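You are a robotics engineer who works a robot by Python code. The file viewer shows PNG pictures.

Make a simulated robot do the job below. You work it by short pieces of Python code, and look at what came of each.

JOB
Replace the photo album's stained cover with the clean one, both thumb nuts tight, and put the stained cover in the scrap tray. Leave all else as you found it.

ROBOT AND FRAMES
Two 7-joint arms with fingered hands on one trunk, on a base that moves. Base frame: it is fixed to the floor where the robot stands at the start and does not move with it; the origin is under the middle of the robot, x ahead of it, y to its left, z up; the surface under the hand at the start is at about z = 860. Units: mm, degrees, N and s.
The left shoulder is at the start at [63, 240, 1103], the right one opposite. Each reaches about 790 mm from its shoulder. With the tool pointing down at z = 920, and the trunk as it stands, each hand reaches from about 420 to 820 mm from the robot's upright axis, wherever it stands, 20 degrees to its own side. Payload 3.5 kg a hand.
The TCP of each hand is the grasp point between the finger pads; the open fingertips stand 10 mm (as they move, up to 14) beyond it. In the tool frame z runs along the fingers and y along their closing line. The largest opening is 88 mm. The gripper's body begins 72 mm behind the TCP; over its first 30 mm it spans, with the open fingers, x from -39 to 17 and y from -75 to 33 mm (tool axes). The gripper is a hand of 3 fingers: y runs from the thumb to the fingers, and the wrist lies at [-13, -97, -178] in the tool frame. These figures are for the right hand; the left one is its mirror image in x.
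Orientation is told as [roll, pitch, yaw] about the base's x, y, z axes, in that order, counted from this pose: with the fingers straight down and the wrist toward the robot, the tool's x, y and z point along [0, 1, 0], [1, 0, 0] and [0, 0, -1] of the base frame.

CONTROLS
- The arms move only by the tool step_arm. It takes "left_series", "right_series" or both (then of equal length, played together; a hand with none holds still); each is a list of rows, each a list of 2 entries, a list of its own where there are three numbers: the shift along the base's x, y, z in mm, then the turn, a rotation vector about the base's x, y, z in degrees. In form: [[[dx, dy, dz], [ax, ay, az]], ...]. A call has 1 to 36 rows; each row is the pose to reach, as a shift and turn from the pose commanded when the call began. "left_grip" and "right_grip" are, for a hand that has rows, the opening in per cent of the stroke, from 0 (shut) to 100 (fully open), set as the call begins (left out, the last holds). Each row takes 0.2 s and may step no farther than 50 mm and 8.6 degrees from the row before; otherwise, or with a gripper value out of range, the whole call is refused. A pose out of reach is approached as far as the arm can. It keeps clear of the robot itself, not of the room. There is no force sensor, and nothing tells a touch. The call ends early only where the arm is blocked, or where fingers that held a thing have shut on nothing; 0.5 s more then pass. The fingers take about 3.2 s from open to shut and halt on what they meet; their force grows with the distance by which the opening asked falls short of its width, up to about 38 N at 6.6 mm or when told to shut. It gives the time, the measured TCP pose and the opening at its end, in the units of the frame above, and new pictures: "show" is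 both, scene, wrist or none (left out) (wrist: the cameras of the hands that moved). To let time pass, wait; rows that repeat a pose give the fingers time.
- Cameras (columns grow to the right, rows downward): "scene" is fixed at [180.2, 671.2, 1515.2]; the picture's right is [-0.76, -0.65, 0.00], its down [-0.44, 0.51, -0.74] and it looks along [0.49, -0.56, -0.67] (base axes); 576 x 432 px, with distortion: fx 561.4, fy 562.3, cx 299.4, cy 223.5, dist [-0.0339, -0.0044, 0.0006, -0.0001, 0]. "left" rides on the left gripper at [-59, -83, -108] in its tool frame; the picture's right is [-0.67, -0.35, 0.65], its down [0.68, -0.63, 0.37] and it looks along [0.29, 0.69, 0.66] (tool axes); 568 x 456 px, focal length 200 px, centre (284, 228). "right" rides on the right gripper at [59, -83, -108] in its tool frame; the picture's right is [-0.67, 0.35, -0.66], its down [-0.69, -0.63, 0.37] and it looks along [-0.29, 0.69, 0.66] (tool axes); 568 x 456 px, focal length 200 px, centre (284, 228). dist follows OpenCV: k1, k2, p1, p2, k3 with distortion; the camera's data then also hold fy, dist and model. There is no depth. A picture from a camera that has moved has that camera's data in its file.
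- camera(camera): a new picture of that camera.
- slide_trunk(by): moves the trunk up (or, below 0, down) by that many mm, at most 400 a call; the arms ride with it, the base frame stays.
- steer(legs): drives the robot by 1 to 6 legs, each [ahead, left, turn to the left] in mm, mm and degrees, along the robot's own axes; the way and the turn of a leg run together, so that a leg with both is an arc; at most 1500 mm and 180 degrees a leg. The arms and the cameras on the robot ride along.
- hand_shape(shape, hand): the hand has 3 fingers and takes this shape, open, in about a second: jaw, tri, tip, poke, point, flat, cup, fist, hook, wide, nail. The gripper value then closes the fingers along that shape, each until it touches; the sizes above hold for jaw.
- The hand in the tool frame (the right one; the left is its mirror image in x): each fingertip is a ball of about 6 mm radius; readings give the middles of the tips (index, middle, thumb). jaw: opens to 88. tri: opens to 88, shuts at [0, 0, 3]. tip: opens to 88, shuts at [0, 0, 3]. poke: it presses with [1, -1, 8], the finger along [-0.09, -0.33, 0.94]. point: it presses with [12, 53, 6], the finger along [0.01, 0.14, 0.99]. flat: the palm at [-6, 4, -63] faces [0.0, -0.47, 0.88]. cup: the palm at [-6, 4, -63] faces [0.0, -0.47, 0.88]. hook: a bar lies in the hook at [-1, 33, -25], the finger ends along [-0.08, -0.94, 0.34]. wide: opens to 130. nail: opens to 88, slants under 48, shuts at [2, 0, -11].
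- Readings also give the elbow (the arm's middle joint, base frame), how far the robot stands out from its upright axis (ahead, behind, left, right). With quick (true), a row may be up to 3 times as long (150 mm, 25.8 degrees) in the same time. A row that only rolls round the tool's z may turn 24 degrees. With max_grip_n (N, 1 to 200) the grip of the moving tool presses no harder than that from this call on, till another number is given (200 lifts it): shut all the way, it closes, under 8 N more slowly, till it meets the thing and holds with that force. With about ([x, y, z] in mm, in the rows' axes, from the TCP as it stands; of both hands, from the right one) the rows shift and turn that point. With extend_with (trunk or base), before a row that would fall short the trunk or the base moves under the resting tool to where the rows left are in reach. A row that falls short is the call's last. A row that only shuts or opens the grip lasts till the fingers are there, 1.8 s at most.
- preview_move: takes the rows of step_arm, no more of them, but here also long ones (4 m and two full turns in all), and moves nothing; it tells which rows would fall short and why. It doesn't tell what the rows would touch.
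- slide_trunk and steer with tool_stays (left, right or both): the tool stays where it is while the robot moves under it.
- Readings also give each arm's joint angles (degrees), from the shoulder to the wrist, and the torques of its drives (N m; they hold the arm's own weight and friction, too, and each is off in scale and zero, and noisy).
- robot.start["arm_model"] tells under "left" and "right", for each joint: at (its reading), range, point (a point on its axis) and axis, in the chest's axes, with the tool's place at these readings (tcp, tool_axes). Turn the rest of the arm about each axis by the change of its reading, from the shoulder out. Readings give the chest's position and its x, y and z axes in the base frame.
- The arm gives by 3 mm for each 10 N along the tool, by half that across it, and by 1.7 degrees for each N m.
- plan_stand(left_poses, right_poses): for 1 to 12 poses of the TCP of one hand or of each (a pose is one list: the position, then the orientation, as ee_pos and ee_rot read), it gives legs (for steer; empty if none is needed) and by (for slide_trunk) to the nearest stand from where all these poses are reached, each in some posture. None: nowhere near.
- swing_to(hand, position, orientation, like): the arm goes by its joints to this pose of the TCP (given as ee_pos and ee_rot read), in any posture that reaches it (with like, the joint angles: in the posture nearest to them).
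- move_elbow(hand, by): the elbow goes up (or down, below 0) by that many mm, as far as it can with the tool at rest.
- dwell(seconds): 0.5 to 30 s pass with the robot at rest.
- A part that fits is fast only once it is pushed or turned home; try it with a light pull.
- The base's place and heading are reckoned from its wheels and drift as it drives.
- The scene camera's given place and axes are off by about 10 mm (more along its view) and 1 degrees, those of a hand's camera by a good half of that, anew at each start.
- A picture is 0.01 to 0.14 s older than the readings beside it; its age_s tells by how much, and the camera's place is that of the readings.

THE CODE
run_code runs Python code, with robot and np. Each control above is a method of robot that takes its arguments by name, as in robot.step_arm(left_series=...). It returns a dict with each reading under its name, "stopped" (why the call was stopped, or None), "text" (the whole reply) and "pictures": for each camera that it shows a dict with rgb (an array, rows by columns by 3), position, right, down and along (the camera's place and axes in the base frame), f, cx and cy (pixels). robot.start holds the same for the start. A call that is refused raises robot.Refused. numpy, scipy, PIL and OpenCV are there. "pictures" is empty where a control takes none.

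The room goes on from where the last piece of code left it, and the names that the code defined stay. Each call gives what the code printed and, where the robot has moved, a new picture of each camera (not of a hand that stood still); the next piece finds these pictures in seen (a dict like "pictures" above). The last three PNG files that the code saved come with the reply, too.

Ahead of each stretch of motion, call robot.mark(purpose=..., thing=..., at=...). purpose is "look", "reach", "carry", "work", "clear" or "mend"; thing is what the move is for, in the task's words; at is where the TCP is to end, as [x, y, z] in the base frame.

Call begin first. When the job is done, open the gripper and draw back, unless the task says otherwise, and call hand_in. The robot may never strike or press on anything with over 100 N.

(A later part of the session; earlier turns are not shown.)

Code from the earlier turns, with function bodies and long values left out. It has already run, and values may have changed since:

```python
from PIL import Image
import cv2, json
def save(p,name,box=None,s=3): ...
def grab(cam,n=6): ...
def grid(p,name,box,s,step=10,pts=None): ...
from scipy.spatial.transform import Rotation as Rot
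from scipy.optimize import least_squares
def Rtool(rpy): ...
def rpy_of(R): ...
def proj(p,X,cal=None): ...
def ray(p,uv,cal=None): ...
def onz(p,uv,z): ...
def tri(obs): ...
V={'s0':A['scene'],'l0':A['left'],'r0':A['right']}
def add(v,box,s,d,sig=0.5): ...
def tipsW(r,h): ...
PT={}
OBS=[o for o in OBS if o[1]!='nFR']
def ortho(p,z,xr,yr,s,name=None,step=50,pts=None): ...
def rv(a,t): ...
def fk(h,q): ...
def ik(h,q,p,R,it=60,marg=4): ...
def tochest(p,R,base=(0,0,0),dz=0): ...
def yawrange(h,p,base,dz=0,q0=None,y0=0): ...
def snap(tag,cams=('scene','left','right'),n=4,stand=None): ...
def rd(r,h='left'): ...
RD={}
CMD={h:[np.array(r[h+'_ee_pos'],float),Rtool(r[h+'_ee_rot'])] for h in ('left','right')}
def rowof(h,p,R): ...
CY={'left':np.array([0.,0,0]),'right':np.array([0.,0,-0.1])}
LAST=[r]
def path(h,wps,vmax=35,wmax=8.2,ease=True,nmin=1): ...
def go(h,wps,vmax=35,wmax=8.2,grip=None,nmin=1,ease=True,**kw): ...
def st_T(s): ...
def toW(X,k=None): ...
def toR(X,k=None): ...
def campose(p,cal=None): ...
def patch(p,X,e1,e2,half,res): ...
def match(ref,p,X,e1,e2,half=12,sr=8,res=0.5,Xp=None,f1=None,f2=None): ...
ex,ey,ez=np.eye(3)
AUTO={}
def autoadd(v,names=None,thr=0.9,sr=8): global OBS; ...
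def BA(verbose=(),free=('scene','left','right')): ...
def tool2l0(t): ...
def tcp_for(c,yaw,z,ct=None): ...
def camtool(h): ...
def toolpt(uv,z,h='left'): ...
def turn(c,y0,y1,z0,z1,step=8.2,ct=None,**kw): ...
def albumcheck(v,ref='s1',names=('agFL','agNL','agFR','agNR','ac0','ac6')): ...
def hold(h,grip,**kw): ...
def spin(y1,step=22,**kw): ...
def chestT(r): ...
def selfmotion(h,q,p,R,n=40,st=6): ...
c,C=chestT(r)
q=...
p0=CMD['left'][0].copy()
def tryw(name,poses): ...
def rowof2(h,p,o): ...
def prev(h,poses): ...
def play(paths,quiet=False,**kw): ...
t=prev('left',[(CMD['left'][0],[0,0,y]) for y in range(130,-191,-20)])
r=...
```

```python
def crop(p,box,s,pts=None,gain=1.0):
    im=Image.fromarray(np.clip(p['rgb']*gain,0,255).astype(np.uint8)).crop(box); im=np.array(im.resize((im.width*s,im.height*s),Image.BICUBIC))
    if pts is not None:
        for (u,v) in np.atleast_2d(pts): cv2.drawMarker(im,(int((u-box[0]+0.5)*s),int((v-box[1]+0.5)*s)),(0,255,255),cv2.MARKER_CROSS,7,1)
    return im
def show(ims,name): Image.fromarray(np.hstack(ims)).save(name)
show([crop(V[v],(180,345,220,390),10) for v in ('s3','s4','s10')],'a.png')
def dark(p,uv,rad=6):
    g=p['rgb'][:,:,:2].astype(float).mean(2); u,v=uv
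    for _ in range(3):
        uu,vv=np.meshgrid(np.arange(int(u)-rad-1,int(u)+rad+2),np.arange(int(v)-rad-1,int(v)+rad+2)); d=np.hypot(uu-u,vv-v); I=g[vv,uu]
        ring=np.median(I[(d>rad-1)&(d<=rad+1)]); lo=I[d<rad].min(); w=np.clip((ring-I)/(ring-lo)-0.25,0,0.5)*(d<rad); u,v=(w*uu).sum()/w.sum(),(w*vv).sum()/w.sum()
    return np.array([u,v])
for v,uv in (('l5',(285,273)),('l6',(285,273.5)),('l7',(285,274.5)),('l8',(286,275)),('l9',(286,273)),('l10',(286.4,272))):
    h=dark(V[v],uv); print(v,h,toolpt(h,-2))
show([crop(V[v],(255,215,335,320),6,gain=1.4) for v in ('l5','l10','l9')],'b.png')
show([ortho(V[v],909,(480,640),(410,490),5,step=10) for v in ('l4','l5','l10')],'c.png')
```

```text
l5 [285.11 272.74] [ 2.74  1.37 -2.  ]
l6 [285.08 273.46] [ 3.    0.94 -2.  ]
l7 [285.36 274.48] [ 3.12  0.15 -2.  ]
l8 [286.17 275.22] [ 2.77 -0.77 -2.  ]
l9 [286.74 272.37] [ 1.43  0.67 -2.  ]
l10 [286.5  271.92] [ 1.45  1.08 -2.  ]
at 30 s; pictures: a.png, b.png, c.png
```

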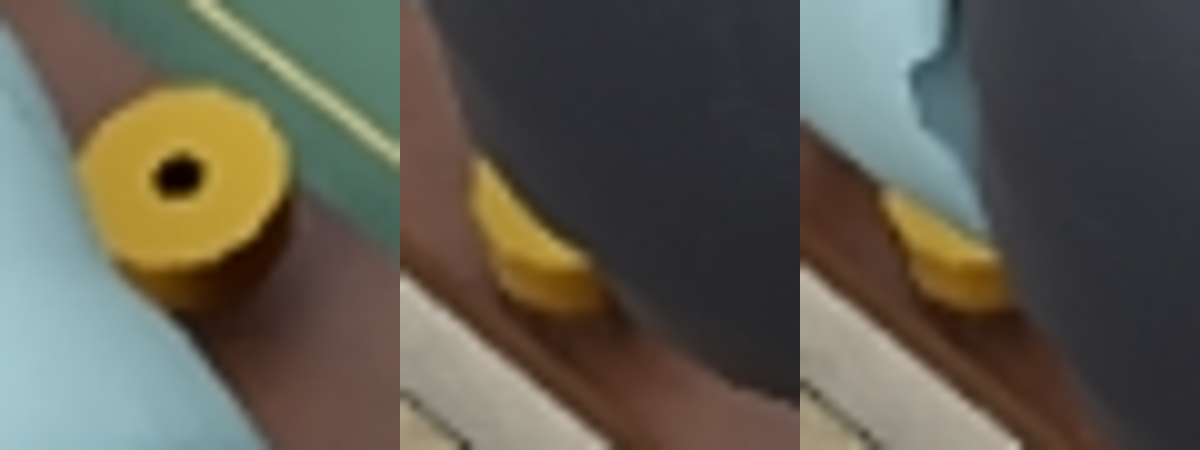

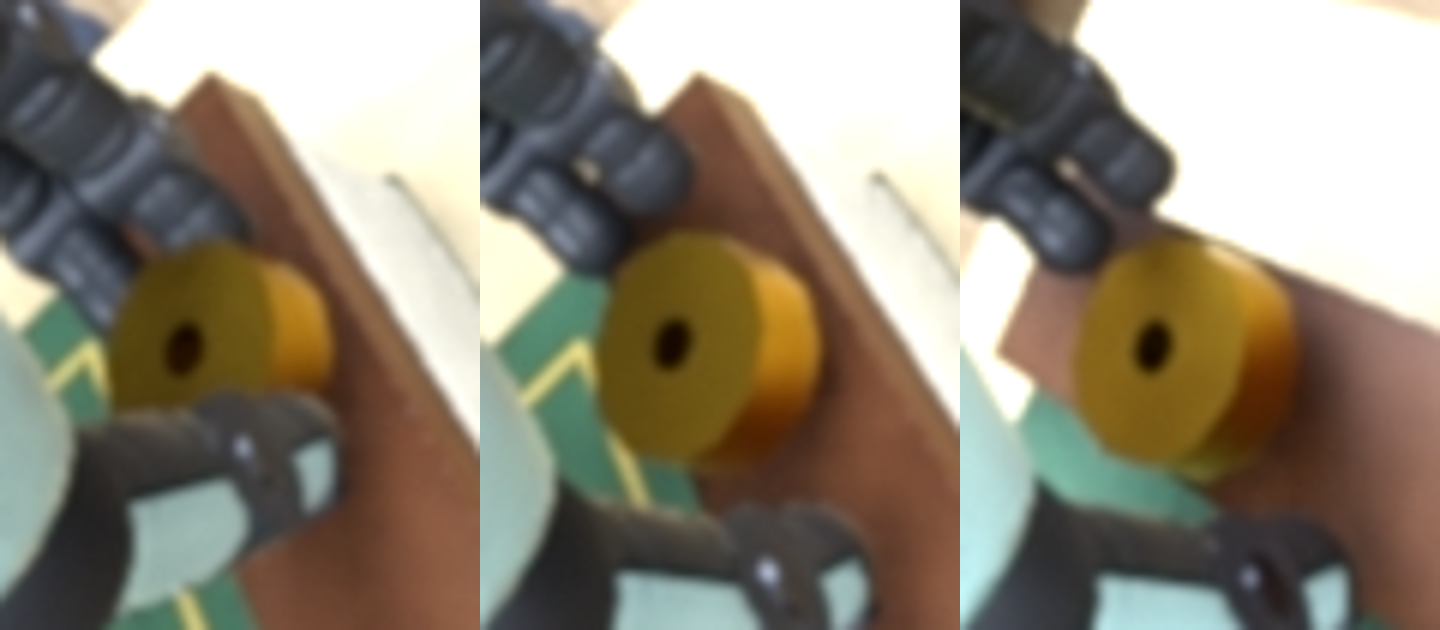

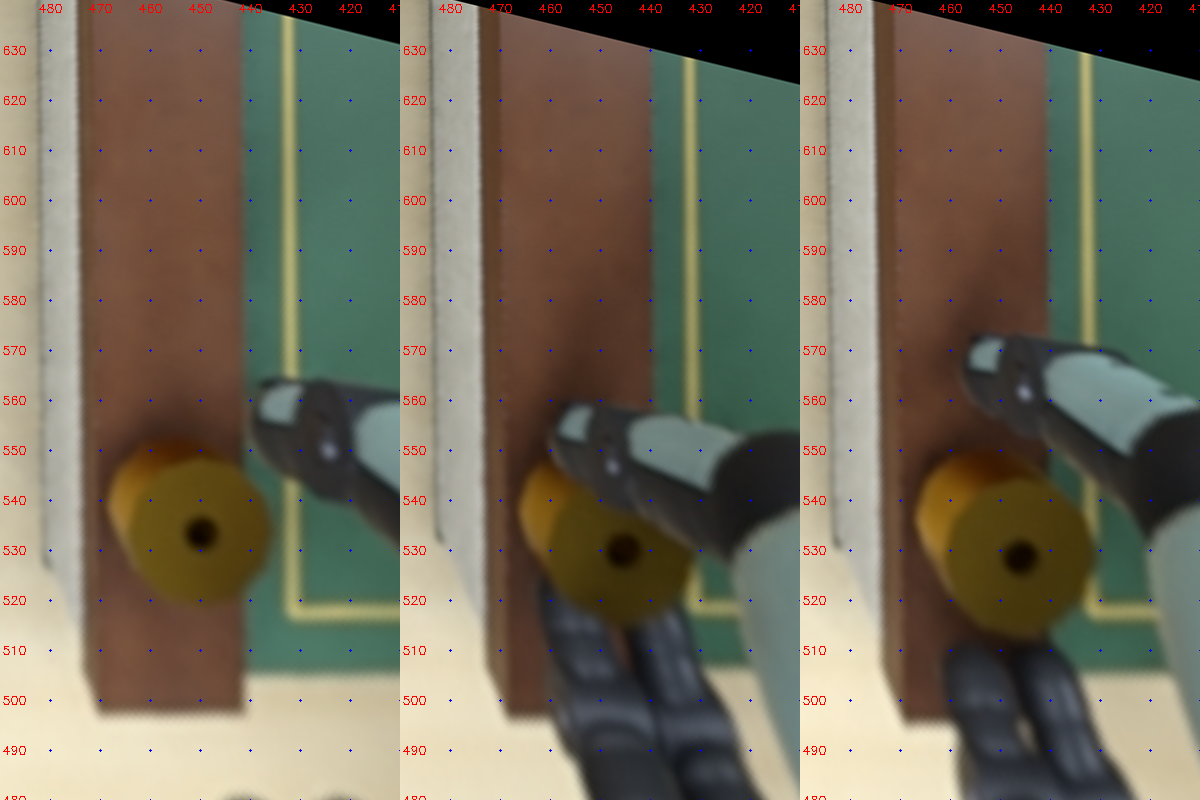

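```python
NN=np.array([540.4,454.3,925])
r=go('left',[(tcp_for(NN,-180,922.0),[0,0,-180])],grip=0,quiet=True)
r=hold('left',0) if r['left_finger_gap']>19 else r
rd(r)
r=turn(NN,-180,120,922.0,924.8); RD[11]=r
snap(11)
albumcheck('s11')
print(toolpt(dark(V['l11'],(285.5,274)),-2))
show([crop(V['l11'],(255,215,335,320),6,gain=1.3),crop(V['s11'],(160,330,230,400),9)],'a.png')
```

```text
left cmd [540.6 456.6 922. ] [   0.    0. -180.]
t 31.5 stop None pos [541.5, 456.8, 922.9] rot [0.2, -0.1, -179.9] gap 19.2 
 tips [[-4.8, 14.8, 2.3], [8.7, 16.3, 3.9], [-1.3, -15.7, 1.7]] 
 q [61.3, 52.5, -64.7, 60.6, 151.6, -145.0, -102.2] tq [12.91, 7.05, 5.22, 0.62, 0.17, 0.01, -0.12] elbow [365.3, 508.4, 1175.3]
t 31.5 stop None pos [541.5, 456.8, 922.9] rot [0.2, -0.1, -179.9] gap 19.2 
 tips [[-4.8, 14.8, 2.3], [8.7, 16.3, 3.9], [-1.3, -15.7, 1.7]] 
 q [61.3, 52.5, -64.7, 60.6, 151.6, -145.0, -102.2] tq [12.91, 7.05, 5.22, 0.62, 0.17, 0.01, -0.12] elbow [365.3, 508.4, 1175.3]
STOPPED time_s: 34.9
left_ee_pos: [536.8, 453.8, 922.8]
left_ee_rot: [0.1, -0.2, -106.4]
left_finger_gap: 0.1
left_shape: jaw
left_fingertips: [[-6.6, 0.9, -1.3], [10.2, 3.1, 2.2], [0.4, 9.3, -1.4]]
left_joint angles: [37.3, 56.9, -27.8, 70.0, 139.2, -115.7, -59.1]
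left_joint torques: [10.15, 10.05, 5.44, 2.37, 0.02, 0.29, -0.12]
left_elbow: [286.8, 552.0, 1121.7]
right_ee_pos: [550.6, 174.4, 1230.6]
right_ee_rot: [-0.1, -0.1, 0.0]
right_finger_gap: 87.8
right_shape: jaw
right_fingertips: [[5.2, 49.2, 2.0], [-8.8, 49.3, 3.0], [0.0, -49.9, 1.5]]
right_joint angles: [133.7, 28.3, -98.1, 89.0, -108.3, 82.4, -115.5]
right_joint torques: [12.0, 6.26, 3.96, -3.75, -0.43, -0.05, 0.02]
right_elbow: [361.8, -110.2, 1464.9]
left joints allow a turn about the tool's z of: [160.0, -180.0]
trunk travel left (down, up): [-317.0, 138.0]
robot x, y, heading: [92.9, 89.4, -0.1]
stands out: [547.0, 260.0, 540.0, 292.0]
chest position: [78.1, 92.0, 1242.3]
chest axes: [[0.9985, 0.0002, -0.0539], [-0.0003, 1.0, -0.0016], [0.0539, 0.0016, 0.9985]]
stopped in row 10 (left hand): the held thing left the tool; the commanded pose is now the measured one
Traceback (most recent call last):
  File "code26", line 6, in <module>
    r=turn(NN,-180,120,922.0,924.8); RD[11]=r
  File "code18", line 12, in turn
    return play({'left':[np.r_[tcp_for(c,y0+(y1-y0)*i/n,z0+(z1-z0)*i/n,ct),0,0,y0+(y1-y0)*i/n] for i in range(1,n+1)]},**kw)
  File "code24", line 19, in play
    print('STOPPED',r['text']); raise RuntimeError('stopped')
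                                ^^^^^^^^^^^^^^^^^^^^^^^^^^^^^
RuntimeError: stopped
at 35 s; pictures: scene, left
```

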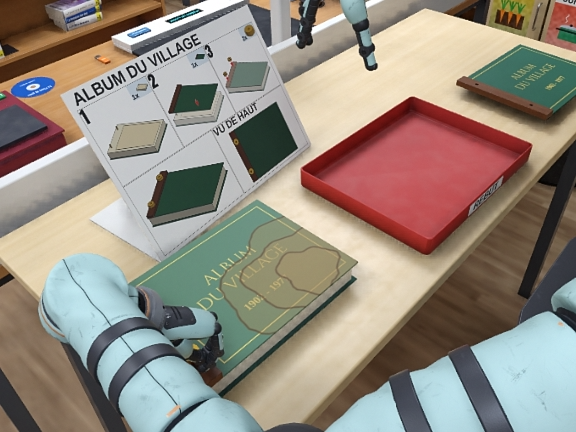

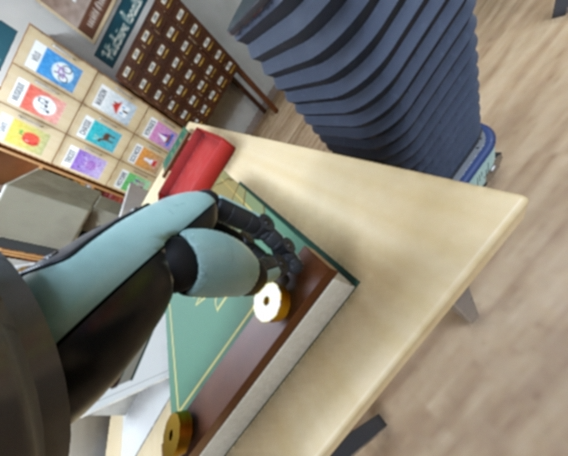

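```python
r=LAST[0]; RD[11]=r
def resync(h,yaw_hint=None):
    r=LAST[0]; o=np.array(r[h+'_ee_rot'],float)
    if yaw_hint is not None: o[2]+=360*np.round((yaw_hint-o[2])/360)
    CMD[h]=[np.array(r[h+'_ee_pos'],float),Rtool(o)]; CY[h]=o
resync('left',-106)
snap(11)
grid(V['l11'],'a.png',(140,190,380,456),5)
grid(V['s11'],'b.png',(150,190,370,410),5)
show([ortho(V[v],900,(460,760),(130,500),2) for v in ('r2','r11')],'c.png')
```

```text
at 35 s; pictures: a.png, b.png, c.png
```

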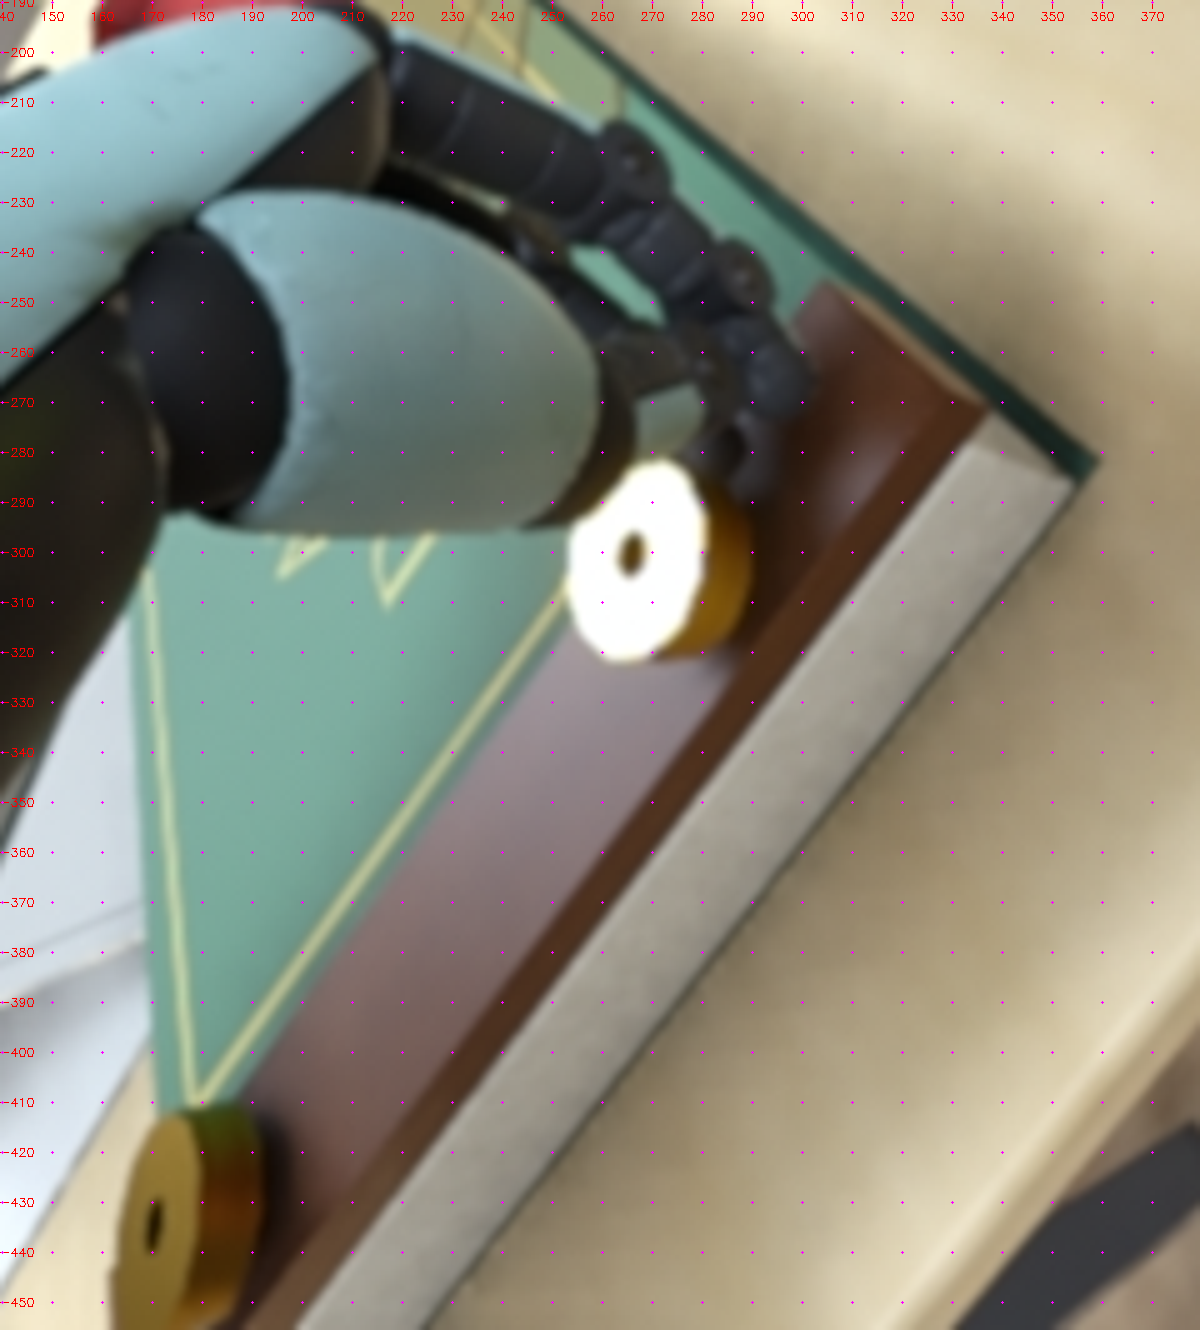

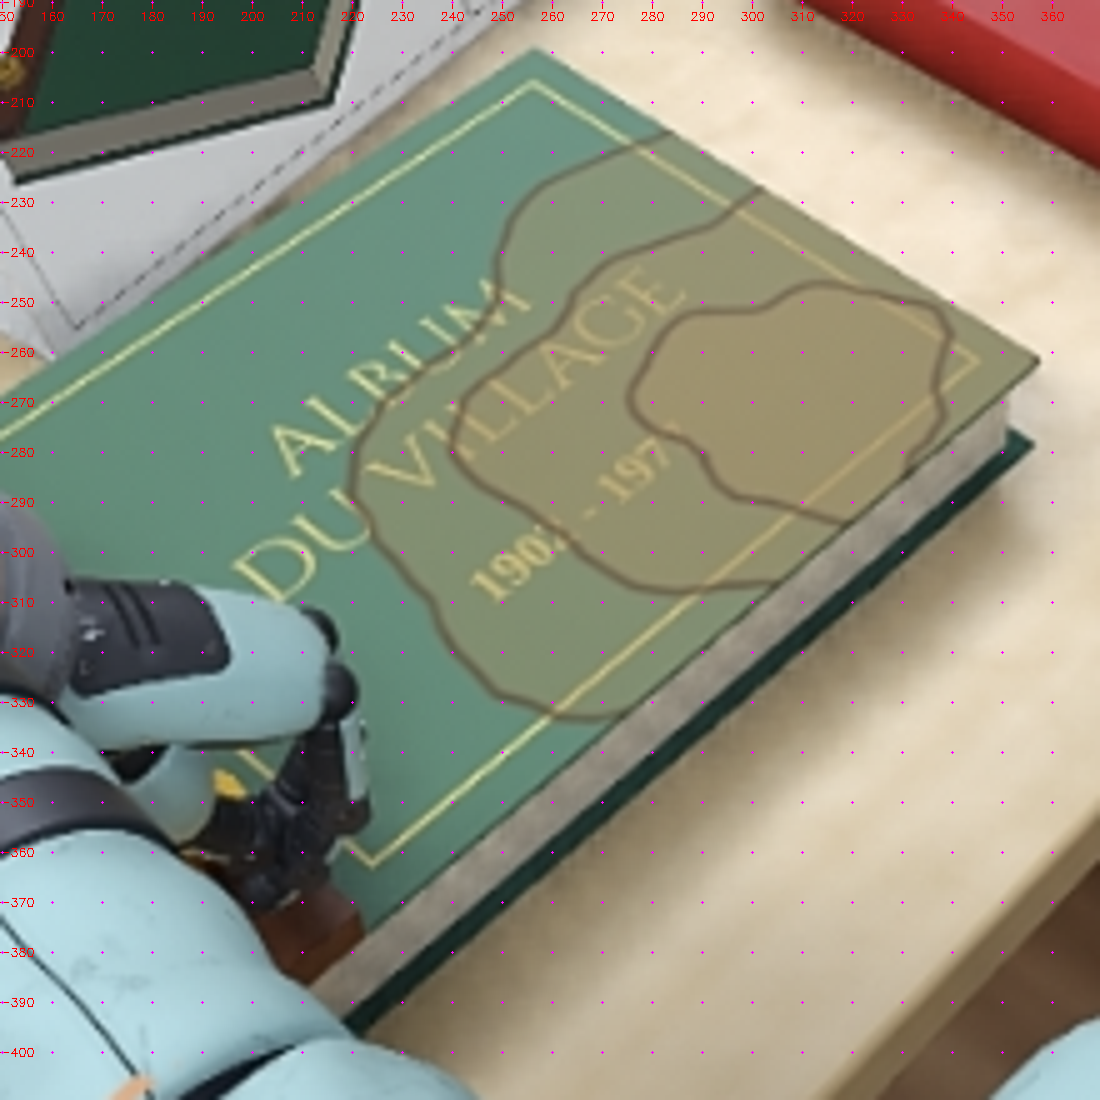

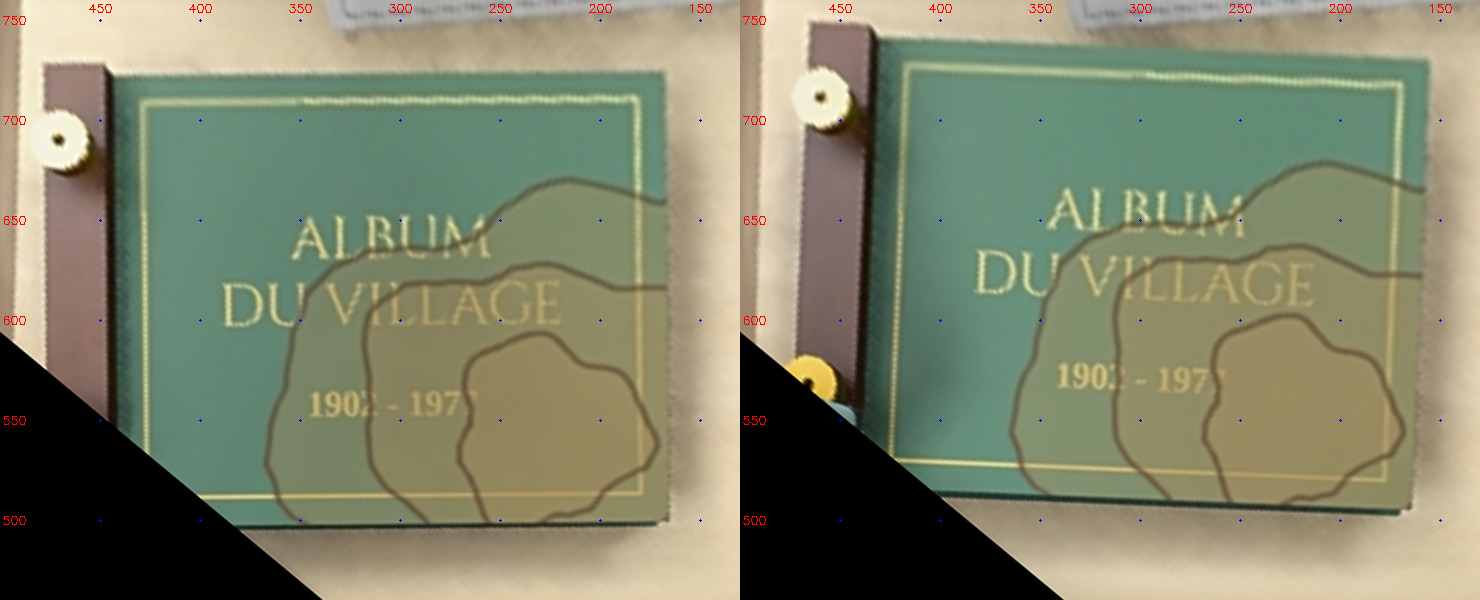

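```python
AP=np.array([19.,-7.,-2.8])  # album pose: dx,dy,dyaw about the near nut's first place
def alb(X,a=None):
    a=AP if a is None else a; c=np.r_[PT['nutN'][:2],0]; return (np.asarray(X)-c)@rv(ez,np.radians(a[2])).T+c+np.r_[a[:2],0]
def albumfit(v,ref='s1',a0=None,thr=0.92):
    a=(AP if a0 is None else a0).copy()
    for it in range(2):
        ob=[]; Rz=rv(ez,np.radians(a[2]))
        for n,(rv_,X,e1,e2,half) in AUTO.items():
            if rv_!='s1': continue
            X=onz(V['s1'],[o[2] for o in OBS if o[0]=='s1' and o[1]==n][0],PT[n][2])
            uv,sc=match(V[ref],V[v],X,ex,ey,half,8,0.5,alb(X,a),Rz@ex,Rz@ey)
            if uv is not None and sc>thr: ob.append((X,onz(V[v],uv,X[2])))
        if len(ob)<2: print('too few'); return a
        X=np.array([o[0] for o in ob]); Y=np.array([o[1] for o in ob])
        s=least_squares(lambda a:(alb(X,a)-Y)[:,:2].ravel(),a,loss='soft_l1',f_scale=0.3); a=s.x
    print(v,len(ob),a,'res',np.abs(s.fun).max().round(2)); return a
AP=albumfit('s11',a0=np.array([20,-4,-2.8])); albumfit('r11')
NN=toR(alb(PT['nutN'])); NF=toR(alb(PT['nutF'])); print(NN,NF,toR(onz(V['l11'],dark(V['l11'],(265.8,300.5)),925.3)))
robot.mark(purpose='mend',thing='near thumb nut',at=[NN[0],NN[1],921])
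p=CMD['left'][0]
t=prev('left',[(p+[-4,0,22],[0,0,-106]),(np.r_[NN[:2],945],[0,0,-160]),(np.r_[NN[:2],921],[0,0,-160])]+[(np.r_[NN[:2],921],[0,0,y]) for y in range(-140,141,20)]); print(t)
if t.startswith('every'):
    r=go('left',[(p+[-4,0,22],[0,0,-106]),(tcp_for(NN,-160,943),[0,0,-160])],vmax=14,grip=48); RD[12]=r; snap(12)
    AP=albumfit('s12'); print(toR(alb(PT['nutN'])),toR(onz(V['l12'],dark(V['l12'],proj(V['l12'],alb(PT['nutN']))),925.3)))
```

```text
s11 14 [20.13 -2.82 -3.01] res 0.59
r11 12 [20.42 -3.33 -2.86] res 0.86
[561.47 452.02 924.46] [697.09 445.92 924.4 ] [561.68 450.67 925.3 ]
every row is in reach
left fingertips at the last pose, as now bent (base frame): [[565.0, 458.0, 923.0], [553.0, 447.0, 920.0], [554.0, 457.0, 923.0]]
left cmd [560.87 454.25 943.  ] [   0.    0. -160.]
t 38.0 stop None pos [561.7, 455.9, 944.2] rot [-0.1, -0.1, -159.9] gap 42.4 
 tips [[-5.3, 27.1, 3.9], [9.6, 26.1, 2.8], [-0.4, -28.1, 3.1]] 
 q [60.9, 49.9, -54.4, 51.2, 158.2, -151.1, -84.0] tq [13.6, 7.06, 4.06, 0.93, 0.1, 0.01, 0.02] elbow [369.5, 495.9, 1168.6]
s12 6 [20.15 -2.84 -3.02] res 0.26
[561.48 452.   924.46] [561.93 451.73 925.3 ]
at 38 s; pictures: scene, left
```

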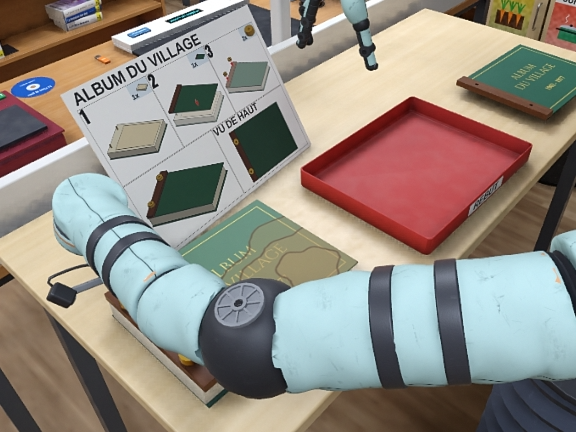

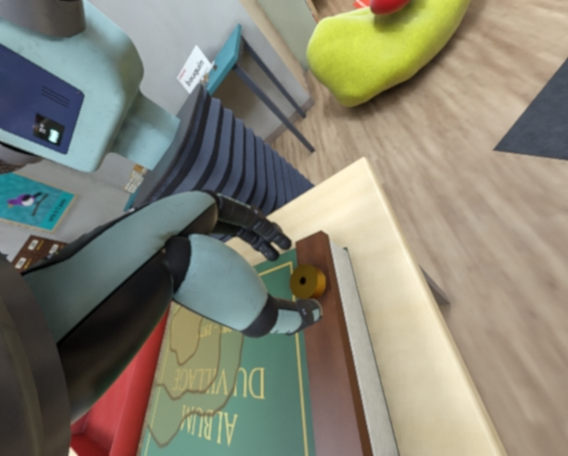

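```python
import re,ast
def truecmd(h,n=8,apply=True):
    rng=np.random.default_rng(1); tips=np.array(LAST[0][h+'_fingertips']); out=[]
    for i in range(n):
        d=rng.uniform(-1,1,3)+[0,0,2]
        t=robot.preview_move(**{h+'_series':[[d.tolist(),[0,0,0]]]})['text']
        W=np.array(ast.literal_eval(re.search(r'\(base frame\): (\[\[.*\]\])',t).group(1)))
        out.append((W-tips@CMD[h][1].T).mean(0)-d)
    p=np.mean(out,0); print('cmd offset',p-CMD[h][0])
    if apply: CMD[h][0]=p
truecmd('left')
CT=np.array([1.0,0.0,0.]); NN=np.array([561.6,451.9,925])
robot.mark(purpose='reach',thing='near thumb nut',at=[NN[0],NN[1],921])
r=go('left',[(tcp_for(NN,-160,921.0),[0,0,-160])],vmax=12)
r=hold('left',0,max_grip_n=14); RD[13]=r; snap(13,('left',))
def nutin(v,z=-4): 
    h=dark(V[v],dark(V[v],(285,273),9)); print(v,h,toolpt(h,z)); return toolpt(h,z)
nutin('l13')
robot.mark(purpose='work',thing='near thumb nut',at=[NN[0],NN[1],923])
r=turn(NN,-160,-40,921.0,922.2); RD[14]=r; snap(14); nutin('l14'); albumfit('s14')
show([crop(V[v],(255,215,335,320),7,gain=1.2) for v in ('l13','l14')],'a.png')
```

```text
cmd offset [-0.51  0.15  0.79]
left cmd [561.26 452.84 921.  ] [   0.    0. -160.]
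t 38.9 stop None pos [561.1, 452.9, 921.5] rot [0.0, -0.1, -159.9] gap 42.4 
 tips [[-5.3, 27.1, 3.9], [9.6, 26.1, 2.8], [-0.4, -28.1, 3.1]] 
 q [60.1, 47.6, -55.6, 47.8, 152.7, -145.8, -90.5] tq [12.07, 7.51, 3.96, 1.41, 0.04, 0.02, -0.03] elbow [373.2, 489.9, 1160.6]
left cmd [561.26 452.84 921.  ] [   0.    0. -160.]
t 42.0 stop None pos [561.1, 450.1, 920.8] rot [0.1, -0.2, -159.7] gap 17.0 
 tips [[-5.0, 13.9, 3.4], [9.6, 13.4, 5.9], [0.0, -19.3, 1.6]] 
 q [60.1, 47.5, -55.6, 47.6, 152.9, -145.8, -90.6] tq [11.44, 10.8, 2.92, -0.39, -0.98, -1.04, 0.15] elbow [372.9, 489.1, 1160.5]
l13 [287.76 271.74] [-0.67 -1.   -4.  ]
STOPPED time_s: 46.2
left_ee_pos: [560.1, 448.9, 923.6]
left_ee_rot: [-0.6, -0.3, -40.3]
left_finger_gap: 5.0
left_shape: jaw
left_fingertips: [[-4.6, 7.5, 2.6], [9.7, 5.0, 5.4], [-0.8, -8.7, 1.7]]
left_joint angles: [32.6, 77.1, -45.6, 95.6, 106.9, -45.5, -13.9]
left_joint torques: [6.87, 12.49, 5.0, -0.98, -0.45, -0.43, -0.07]
left_elbow: [231.0, 608.0, 1187.7]
right_ee_pos: [551.2, 173.7, 1230.3]
right_ee_rot: [-0.1, -0.1, 0.0]
right_finger_gap: 87.8
right_shape: jaw
right_fingertips: [[5.2, 49.2, 2.0], [-8.8, 49.3, 3.0], [0.0, -49.9, 1.5]]
right_joint angles: [133.7, 28.2, -98.1, 88.9, -108.3, 82.5, -115.5]
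right_joint torques: [11.07, 5.95, 3.91, -3.64, -0.42, -0.14, 0.08]
right_elbow: [362.9, -106.8, 1461.7]
left joints allow a turn about the tool's z of: [230.0, -120.0]
trunk travel left (down, up): [-317.0, 137.0]
robot x, y, heading: [92.8, 89.3, -0.1]
stands out: [525.0, 260.0, 582.0, 293.0]
chest position: [79.4, 91.7, 1240.6]
chest axes: [[0.9985, 0.0004, -0.0543], [-0.0005, 1.0, -0.0012], [0.0543, 0.0012, 0.9985]]
stopped in row 15 (left hand): the held thing left the tool; the commanded pose is now the measured one
Traceback (most recent call last):
  File "code29", line 21, in <module>
    r=turn(NN,-160,-40,921.0,922.2); RD[14]=r; snap(14); nutin('l14'); albumfit('s14')
  File "code18", line 12, in turn
    return play({'left':[np.r_[tcp_for(c,y0+(y1-y0)*i/n,z0+(z1-z0)*i/n,ct),0,0,y0+(y1-y0)*i/n] for i in range(1,n+1)]},**kw)
  File "code24", line 19, in play
    print('STOPPED',r['text']); raise RuntimeError('stopped')
                                ^^^^^^^^^^^^^^^^^^^^^^^^^^^^^
RuntimeError: stopped
at 46 s; pictures: scene, left
```

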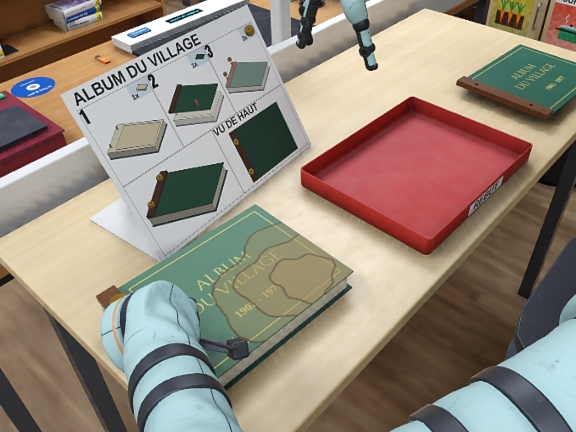

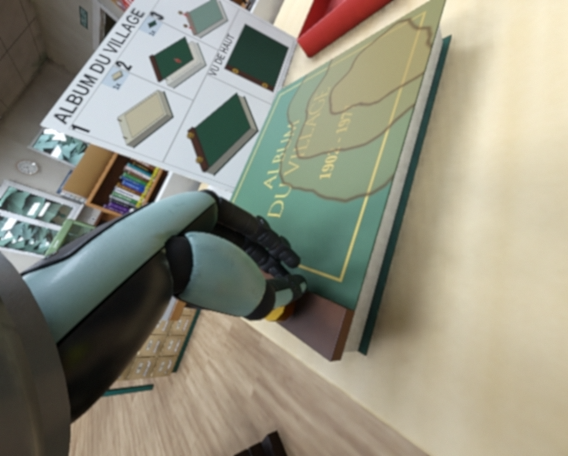

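```python
r=LAST[0]; RD[14]=r; resync('left',-40); snap(14)
AP=albumfit('s14',a0=np.array([22,8,-3.5])); albumfit('r14')
NN=toR(alb(PT['nutN'])); print(NN, Rtool(r['left_ee_rot']).T@(NN-r['left_ee_pos']))
show([crop(V[v],(235,215,335,340),6,gain=1.3) for v in ('l13','l14')],'a.png')
show([ortho(V[v],900,(460,780),(130,520),2) for v in ('r14','s14')],'c.png')
def wrench(r,r0,h='left'):
    c,C=chestT(r); pp,RR,ps,axs=fk(h,r[h+'_joint angles']); J=np.r_[np.cross(axs,pp-ps).T/1000,axs.T]
    dt=np.array(r[h+'_joint torques'])-r0[h+'_joint torques']; w=1/np.array([.6,.6,.3,.3,.08,.08,.06])
    M=np.r_[J.T*w[:,None],np.diag([0,0,0,5,5,3.])]; F=np.linalg.lstsq(M,np.r_[dt*w,np.zeros(6)],rcond=None)[0]
    return RR.T@F[:3],RR.T@F[3:]
print('force by hand on nut, tool axes')
print(wrench(RD[13],{'left_joint torques':[12.07, 7.51, 3.96, 1.41, 0.04, 0.02, -0.03]}))
print(wrench(RD[5],{'left_joint torques':[12.45, 7.69, 4.88, 0.46, 0.0, -0.08, -0.01]}))
print(wrench(RD[7],RD[9])); print(wrench(RD[8],RD[9]))
print(wrench({**RD[10],'left_joint torques':[12.91, 7.05, 5.22, 0.62, 0.17, 0.01, -0.12]},RD[10]))
```

```text
s14 12 [25.93 14.89 -5.39] res 0.47
r14 12 [26.21 14.36 -5.22] res 0.5
[567.27 469.72 924.46] [20.51 -7.99 -1.12]
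force by hand on nut, tool axes
(array([-6.8 , -0.22, -1.33]), array([-0.08,  0.06, -0.02]))
(array([ 2.45, -0.27, -0.65]), array([-0.01, -0.1 ,  0.09]))
(array([ 4.87,  0.83, -2.2 ]), array([ 0.05, -0.04, -0.04]))
(array([  4.65,  -3.52, -10.16]), array([-0.04, -0.07, -0.07]))
(array([ 0.65, -1.33,  0.48]), array([-0.04,  0.1 , -0.03]))
at 46 s; pictures: a.png, c.png
```

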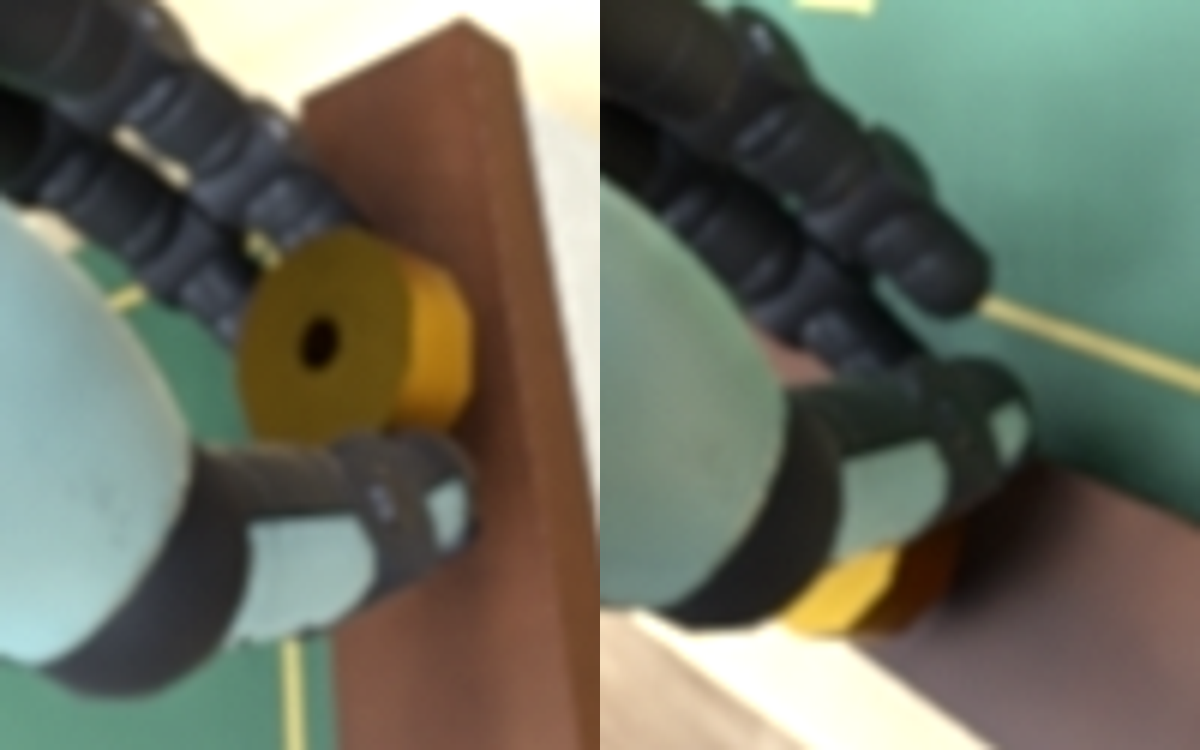

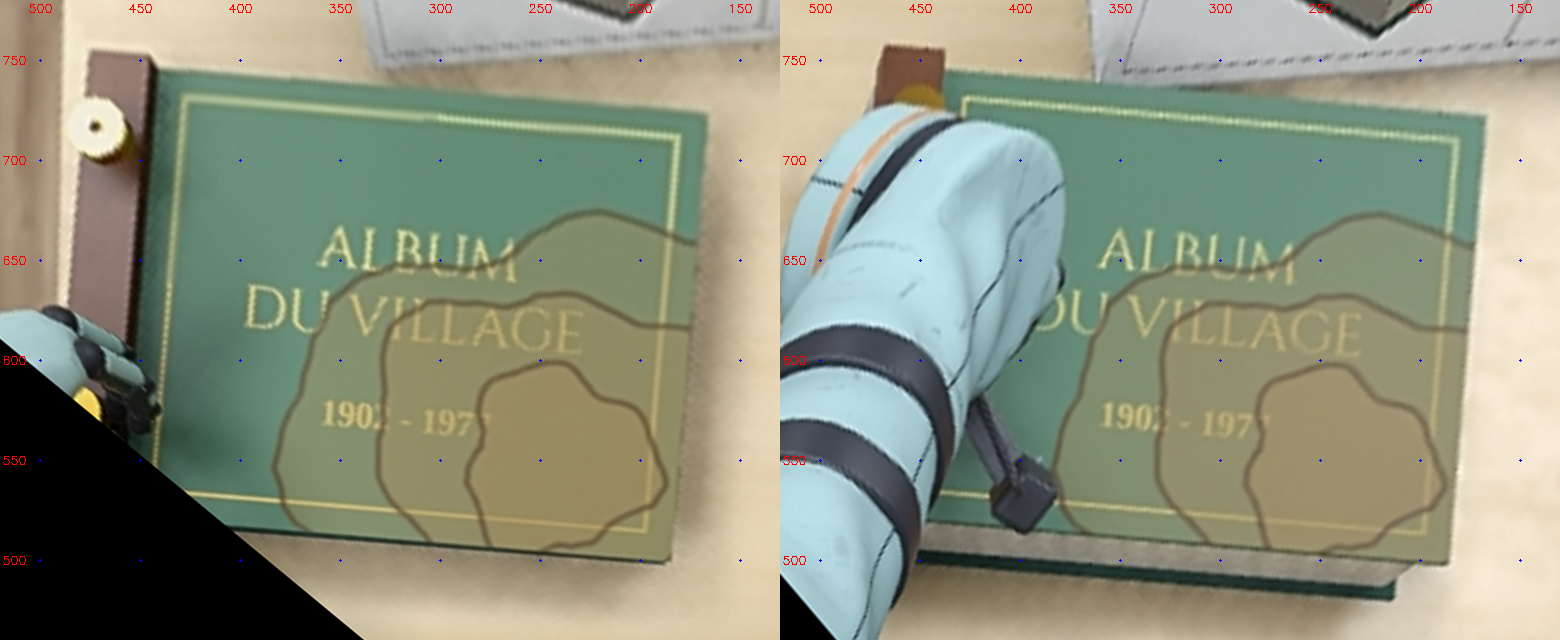

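```python
def nutpatch(v,uv,z=925,half=18,res=0.1,rad=6):
    h=dark(V[v],uv,rad); X=onz(V[v],h,z); return patch(V[v],X,-ey,-ex,half,res)
def enh(I):
    I=I-I.min(); return np.clip(255*(I/np.percentile(I,99))**0.8,0,255).astype(np.uint8)
L=[('l3',(352,299.5)),('l4',(315.5,280)),('l5',(285,273)),('l6',(285,273.5)),('l7',(285,274.5)),('l9',(286.7,272.4)),('l10',(286.5,272)),('l11',(265.8,300.5)),('l12',(303,281)),('l13',(287.7,271.7))]
ims=[]
for v,uv in L:
    I=enh(nutpatch(v,uv,res=0.12)).copy(); cv2.putText(I,v,(5,20),0,0.7,(0,255,255),2); ims.append(I)
Image.fromarray(np.vstack([np.hstack(ims[:5]),np.hstack(ims[5:])])).save('a.png')
def outline(v,uv,z=925):
    h=dark(V[v],uv); X=onz(V[v],h,z); th=np.radians(np.arange(0,360,2.)); rr=np.arange(10,16.01,0.1)
    P=X+np.c_[np.outer(np.cos(th),rr).ravel(),np.outer(np.sin(th),rr).ravel(),np.zeros(th.size*rr.size)]
    q=proj(V[v],P).astype(np.float32).reshape(len(th),len(rr),2)
    from scipy.ndimage import map_coordinates
    I=np.stack([map_coordinates(V[v]['rgb'][:,:,k].astype(float),[q[...,1],q[...,0]],order=3) for k in range(3)],-1)
    a=I[:,:6].mean(1); b=I[:,-6:].mean(1); t=((I-b[:,None])*(a-b)[:,None]).sum(2)/((a-b)**2).sum(1)[:,None]
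    return th,10+np.clip(t,0,1).sum(1)*0.1,np.linalg.norm(a-b,axis=1)
from scipy.ndimage import gaussian_filter1d
for v,uv in L:
    th,ro,ct=outline(v,uv); d=ro-gaussian_filter1d(ro,5,mode='wrap'); d=np.clip(d,-.3,.3)*(ct>25)
    sp={k:(d*np.exp(1j*k*th)).mean()*2 for k in range(8,21)}; k=max(sp,key=lambda k:abs(sp[k]))
    print(v,'r',np.median(ro).round(2),'best',k,round(abs(sp[k]),3),'h12',round(abs(sp[12]),3),round(np.degrees(np.angle(sp[12]))/12%30,1))
```

```text
l3 r 13.49 best 12 0.1 h12 0.1 0.3
l4 r 13.16 best 12 0.098 h12 0.098 3.3
l5 r 12.95 best 16 0.126 h12 0.032 28.1
l6 r 13.4 best 15 0.079 h12 0.059 12.2
l7 r 13.09 best 12 0.179 h12 0.179 21.4
l9 r 13.29 best 9 0.116 h12 0.061 24.2
l10 r 13.41 best 9 0.182 h12 0.022 5.2
l11 r 13.76 best 12 0.102 h12 0.102 27.7
l12 r 12.99 best 14 0.084 h12 0.067 1.3
l13 r 13.01 best 8 0.081 h12 0.081 3.7
at 46 s; pictures: a.png
```

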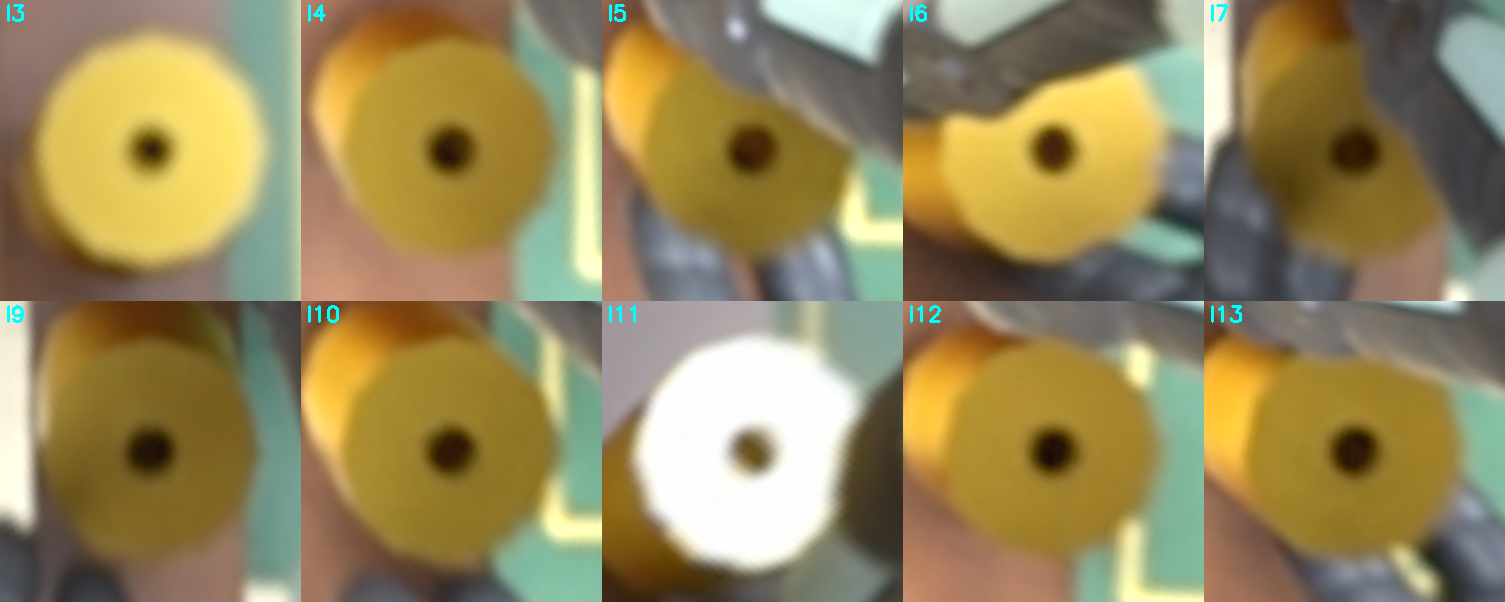

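```python
from scipy.ndimage import map_coordinates
def polar(v,uv,z=925):
    h=dark(V[v],uv); X=onz(V[v],h,z); th=np.radians(np.arange(0,360,0.25)); rr=np.arange(11,15.5,0.035)
    P=X+np.c_[np.outer(rr,np.cos(th)).ravel(),np.outer(rr,np.sin(th)).ravel(),np.zeros(th.size*rr.size)]
    q=proj(V[v],P).reshape(len(rr),len(th),2)
    I=np.stack([map_coordinates(V[v]['rgb'][:,:,k].astype(float),[q[...,1],q[...,0]],order=3) for k in range(3)],-1)
    I=enh(I).copy()
    for a in range(0,360,30): cv2.line(I,(a*4,0),(a*4,25),(0,0,255),1)
    cv2.putText(I,v,(5,20),0,0.7,(0,255,255),2); return I
Image.fromarray(np.vstack([polar(v,uv) for v,uv in L])).save('a.png')
```

```text
at 46 s; pictures: a.png
```

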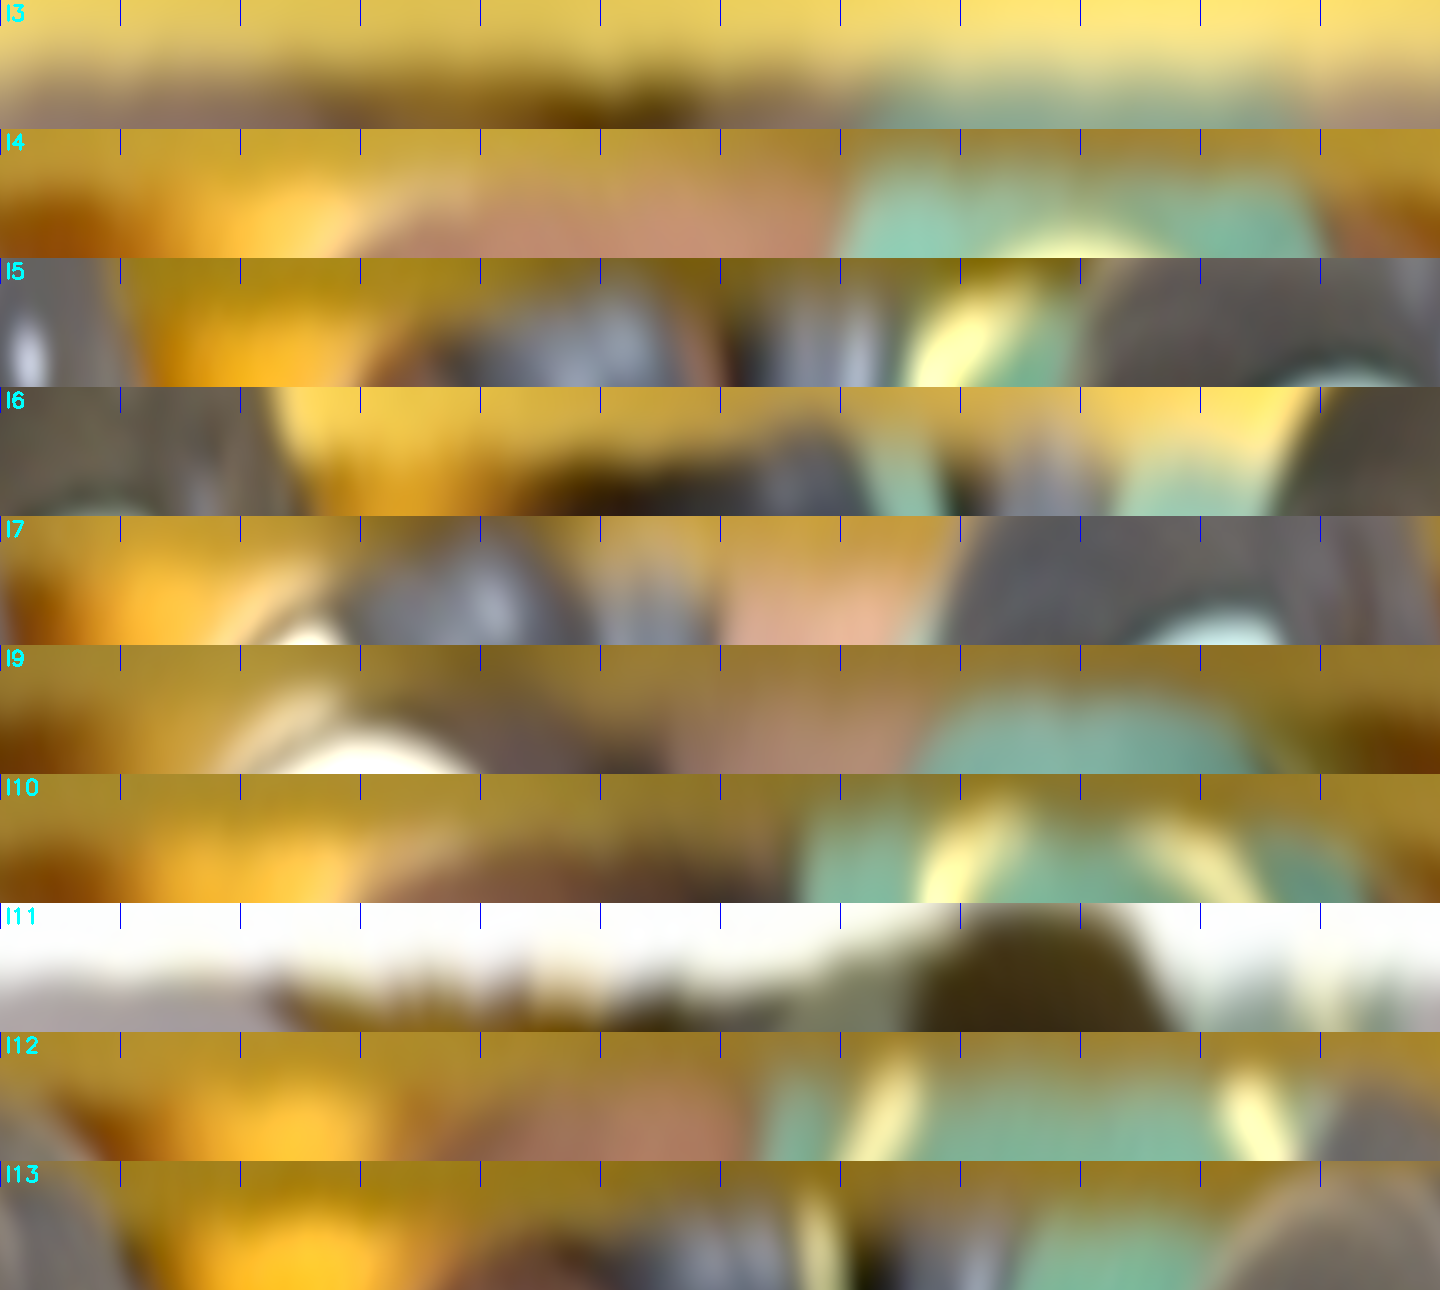

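```python
truecmd('left')
robot.mark(purpose='mend',thing='near thumb nut',at=[NN[0],NN[1],945])
p=CMD['left'][0]
r=go('left',[(p+[-2,-3,22],[0,0,-40]),(tcp_for(NN,-75,948),[0,0,-75])],vmax=12,grip=48); RD[15]=r; snap(15,n=8)
AP=albumfit('s15'); albumfit('r15')
pts=alb(np.array([PT[n] for n in ['nutN','nutF','bNO','bNI','gNL','gFL']]))
grid(V['l15'],'a.png',(160,220,400,420),6,pts=proj(V['l15'],pts))
grid(V['r15'],'b.png',(0,125,130,225),10,pts=proj(V['r15'],pts))
```

```text
cmd offset [ 1.04  0.09 -0.84]
left cmd [566.31 469.46 948.  ] [  0.   0. -75.]
t 48.2 stop None pos [566.2, 469.6, 948.0] rot [0.0, 0.0, -75.2] gap 40.7 
 tips [[-4.3, 27.2, 4.0], [9.0, 27.2, 3.6], [0.2, -28.8, 3.2]] 
 q [39.5, 69.9, -40.5, 76.4, 136.9, -81.4, -50.8] tq [10.01, 10.65, 5.62, 1.38, 0.2, 0.2, 0.01] elbow [267.5, 587.1, 1172.1]
s15 14 [25.86 14.87 -5.38] res 0.44
r15 12 [25.5  15.33 -5.28] res 0.51
at 48 s; pictures: scene, left, a.png, b.png
```

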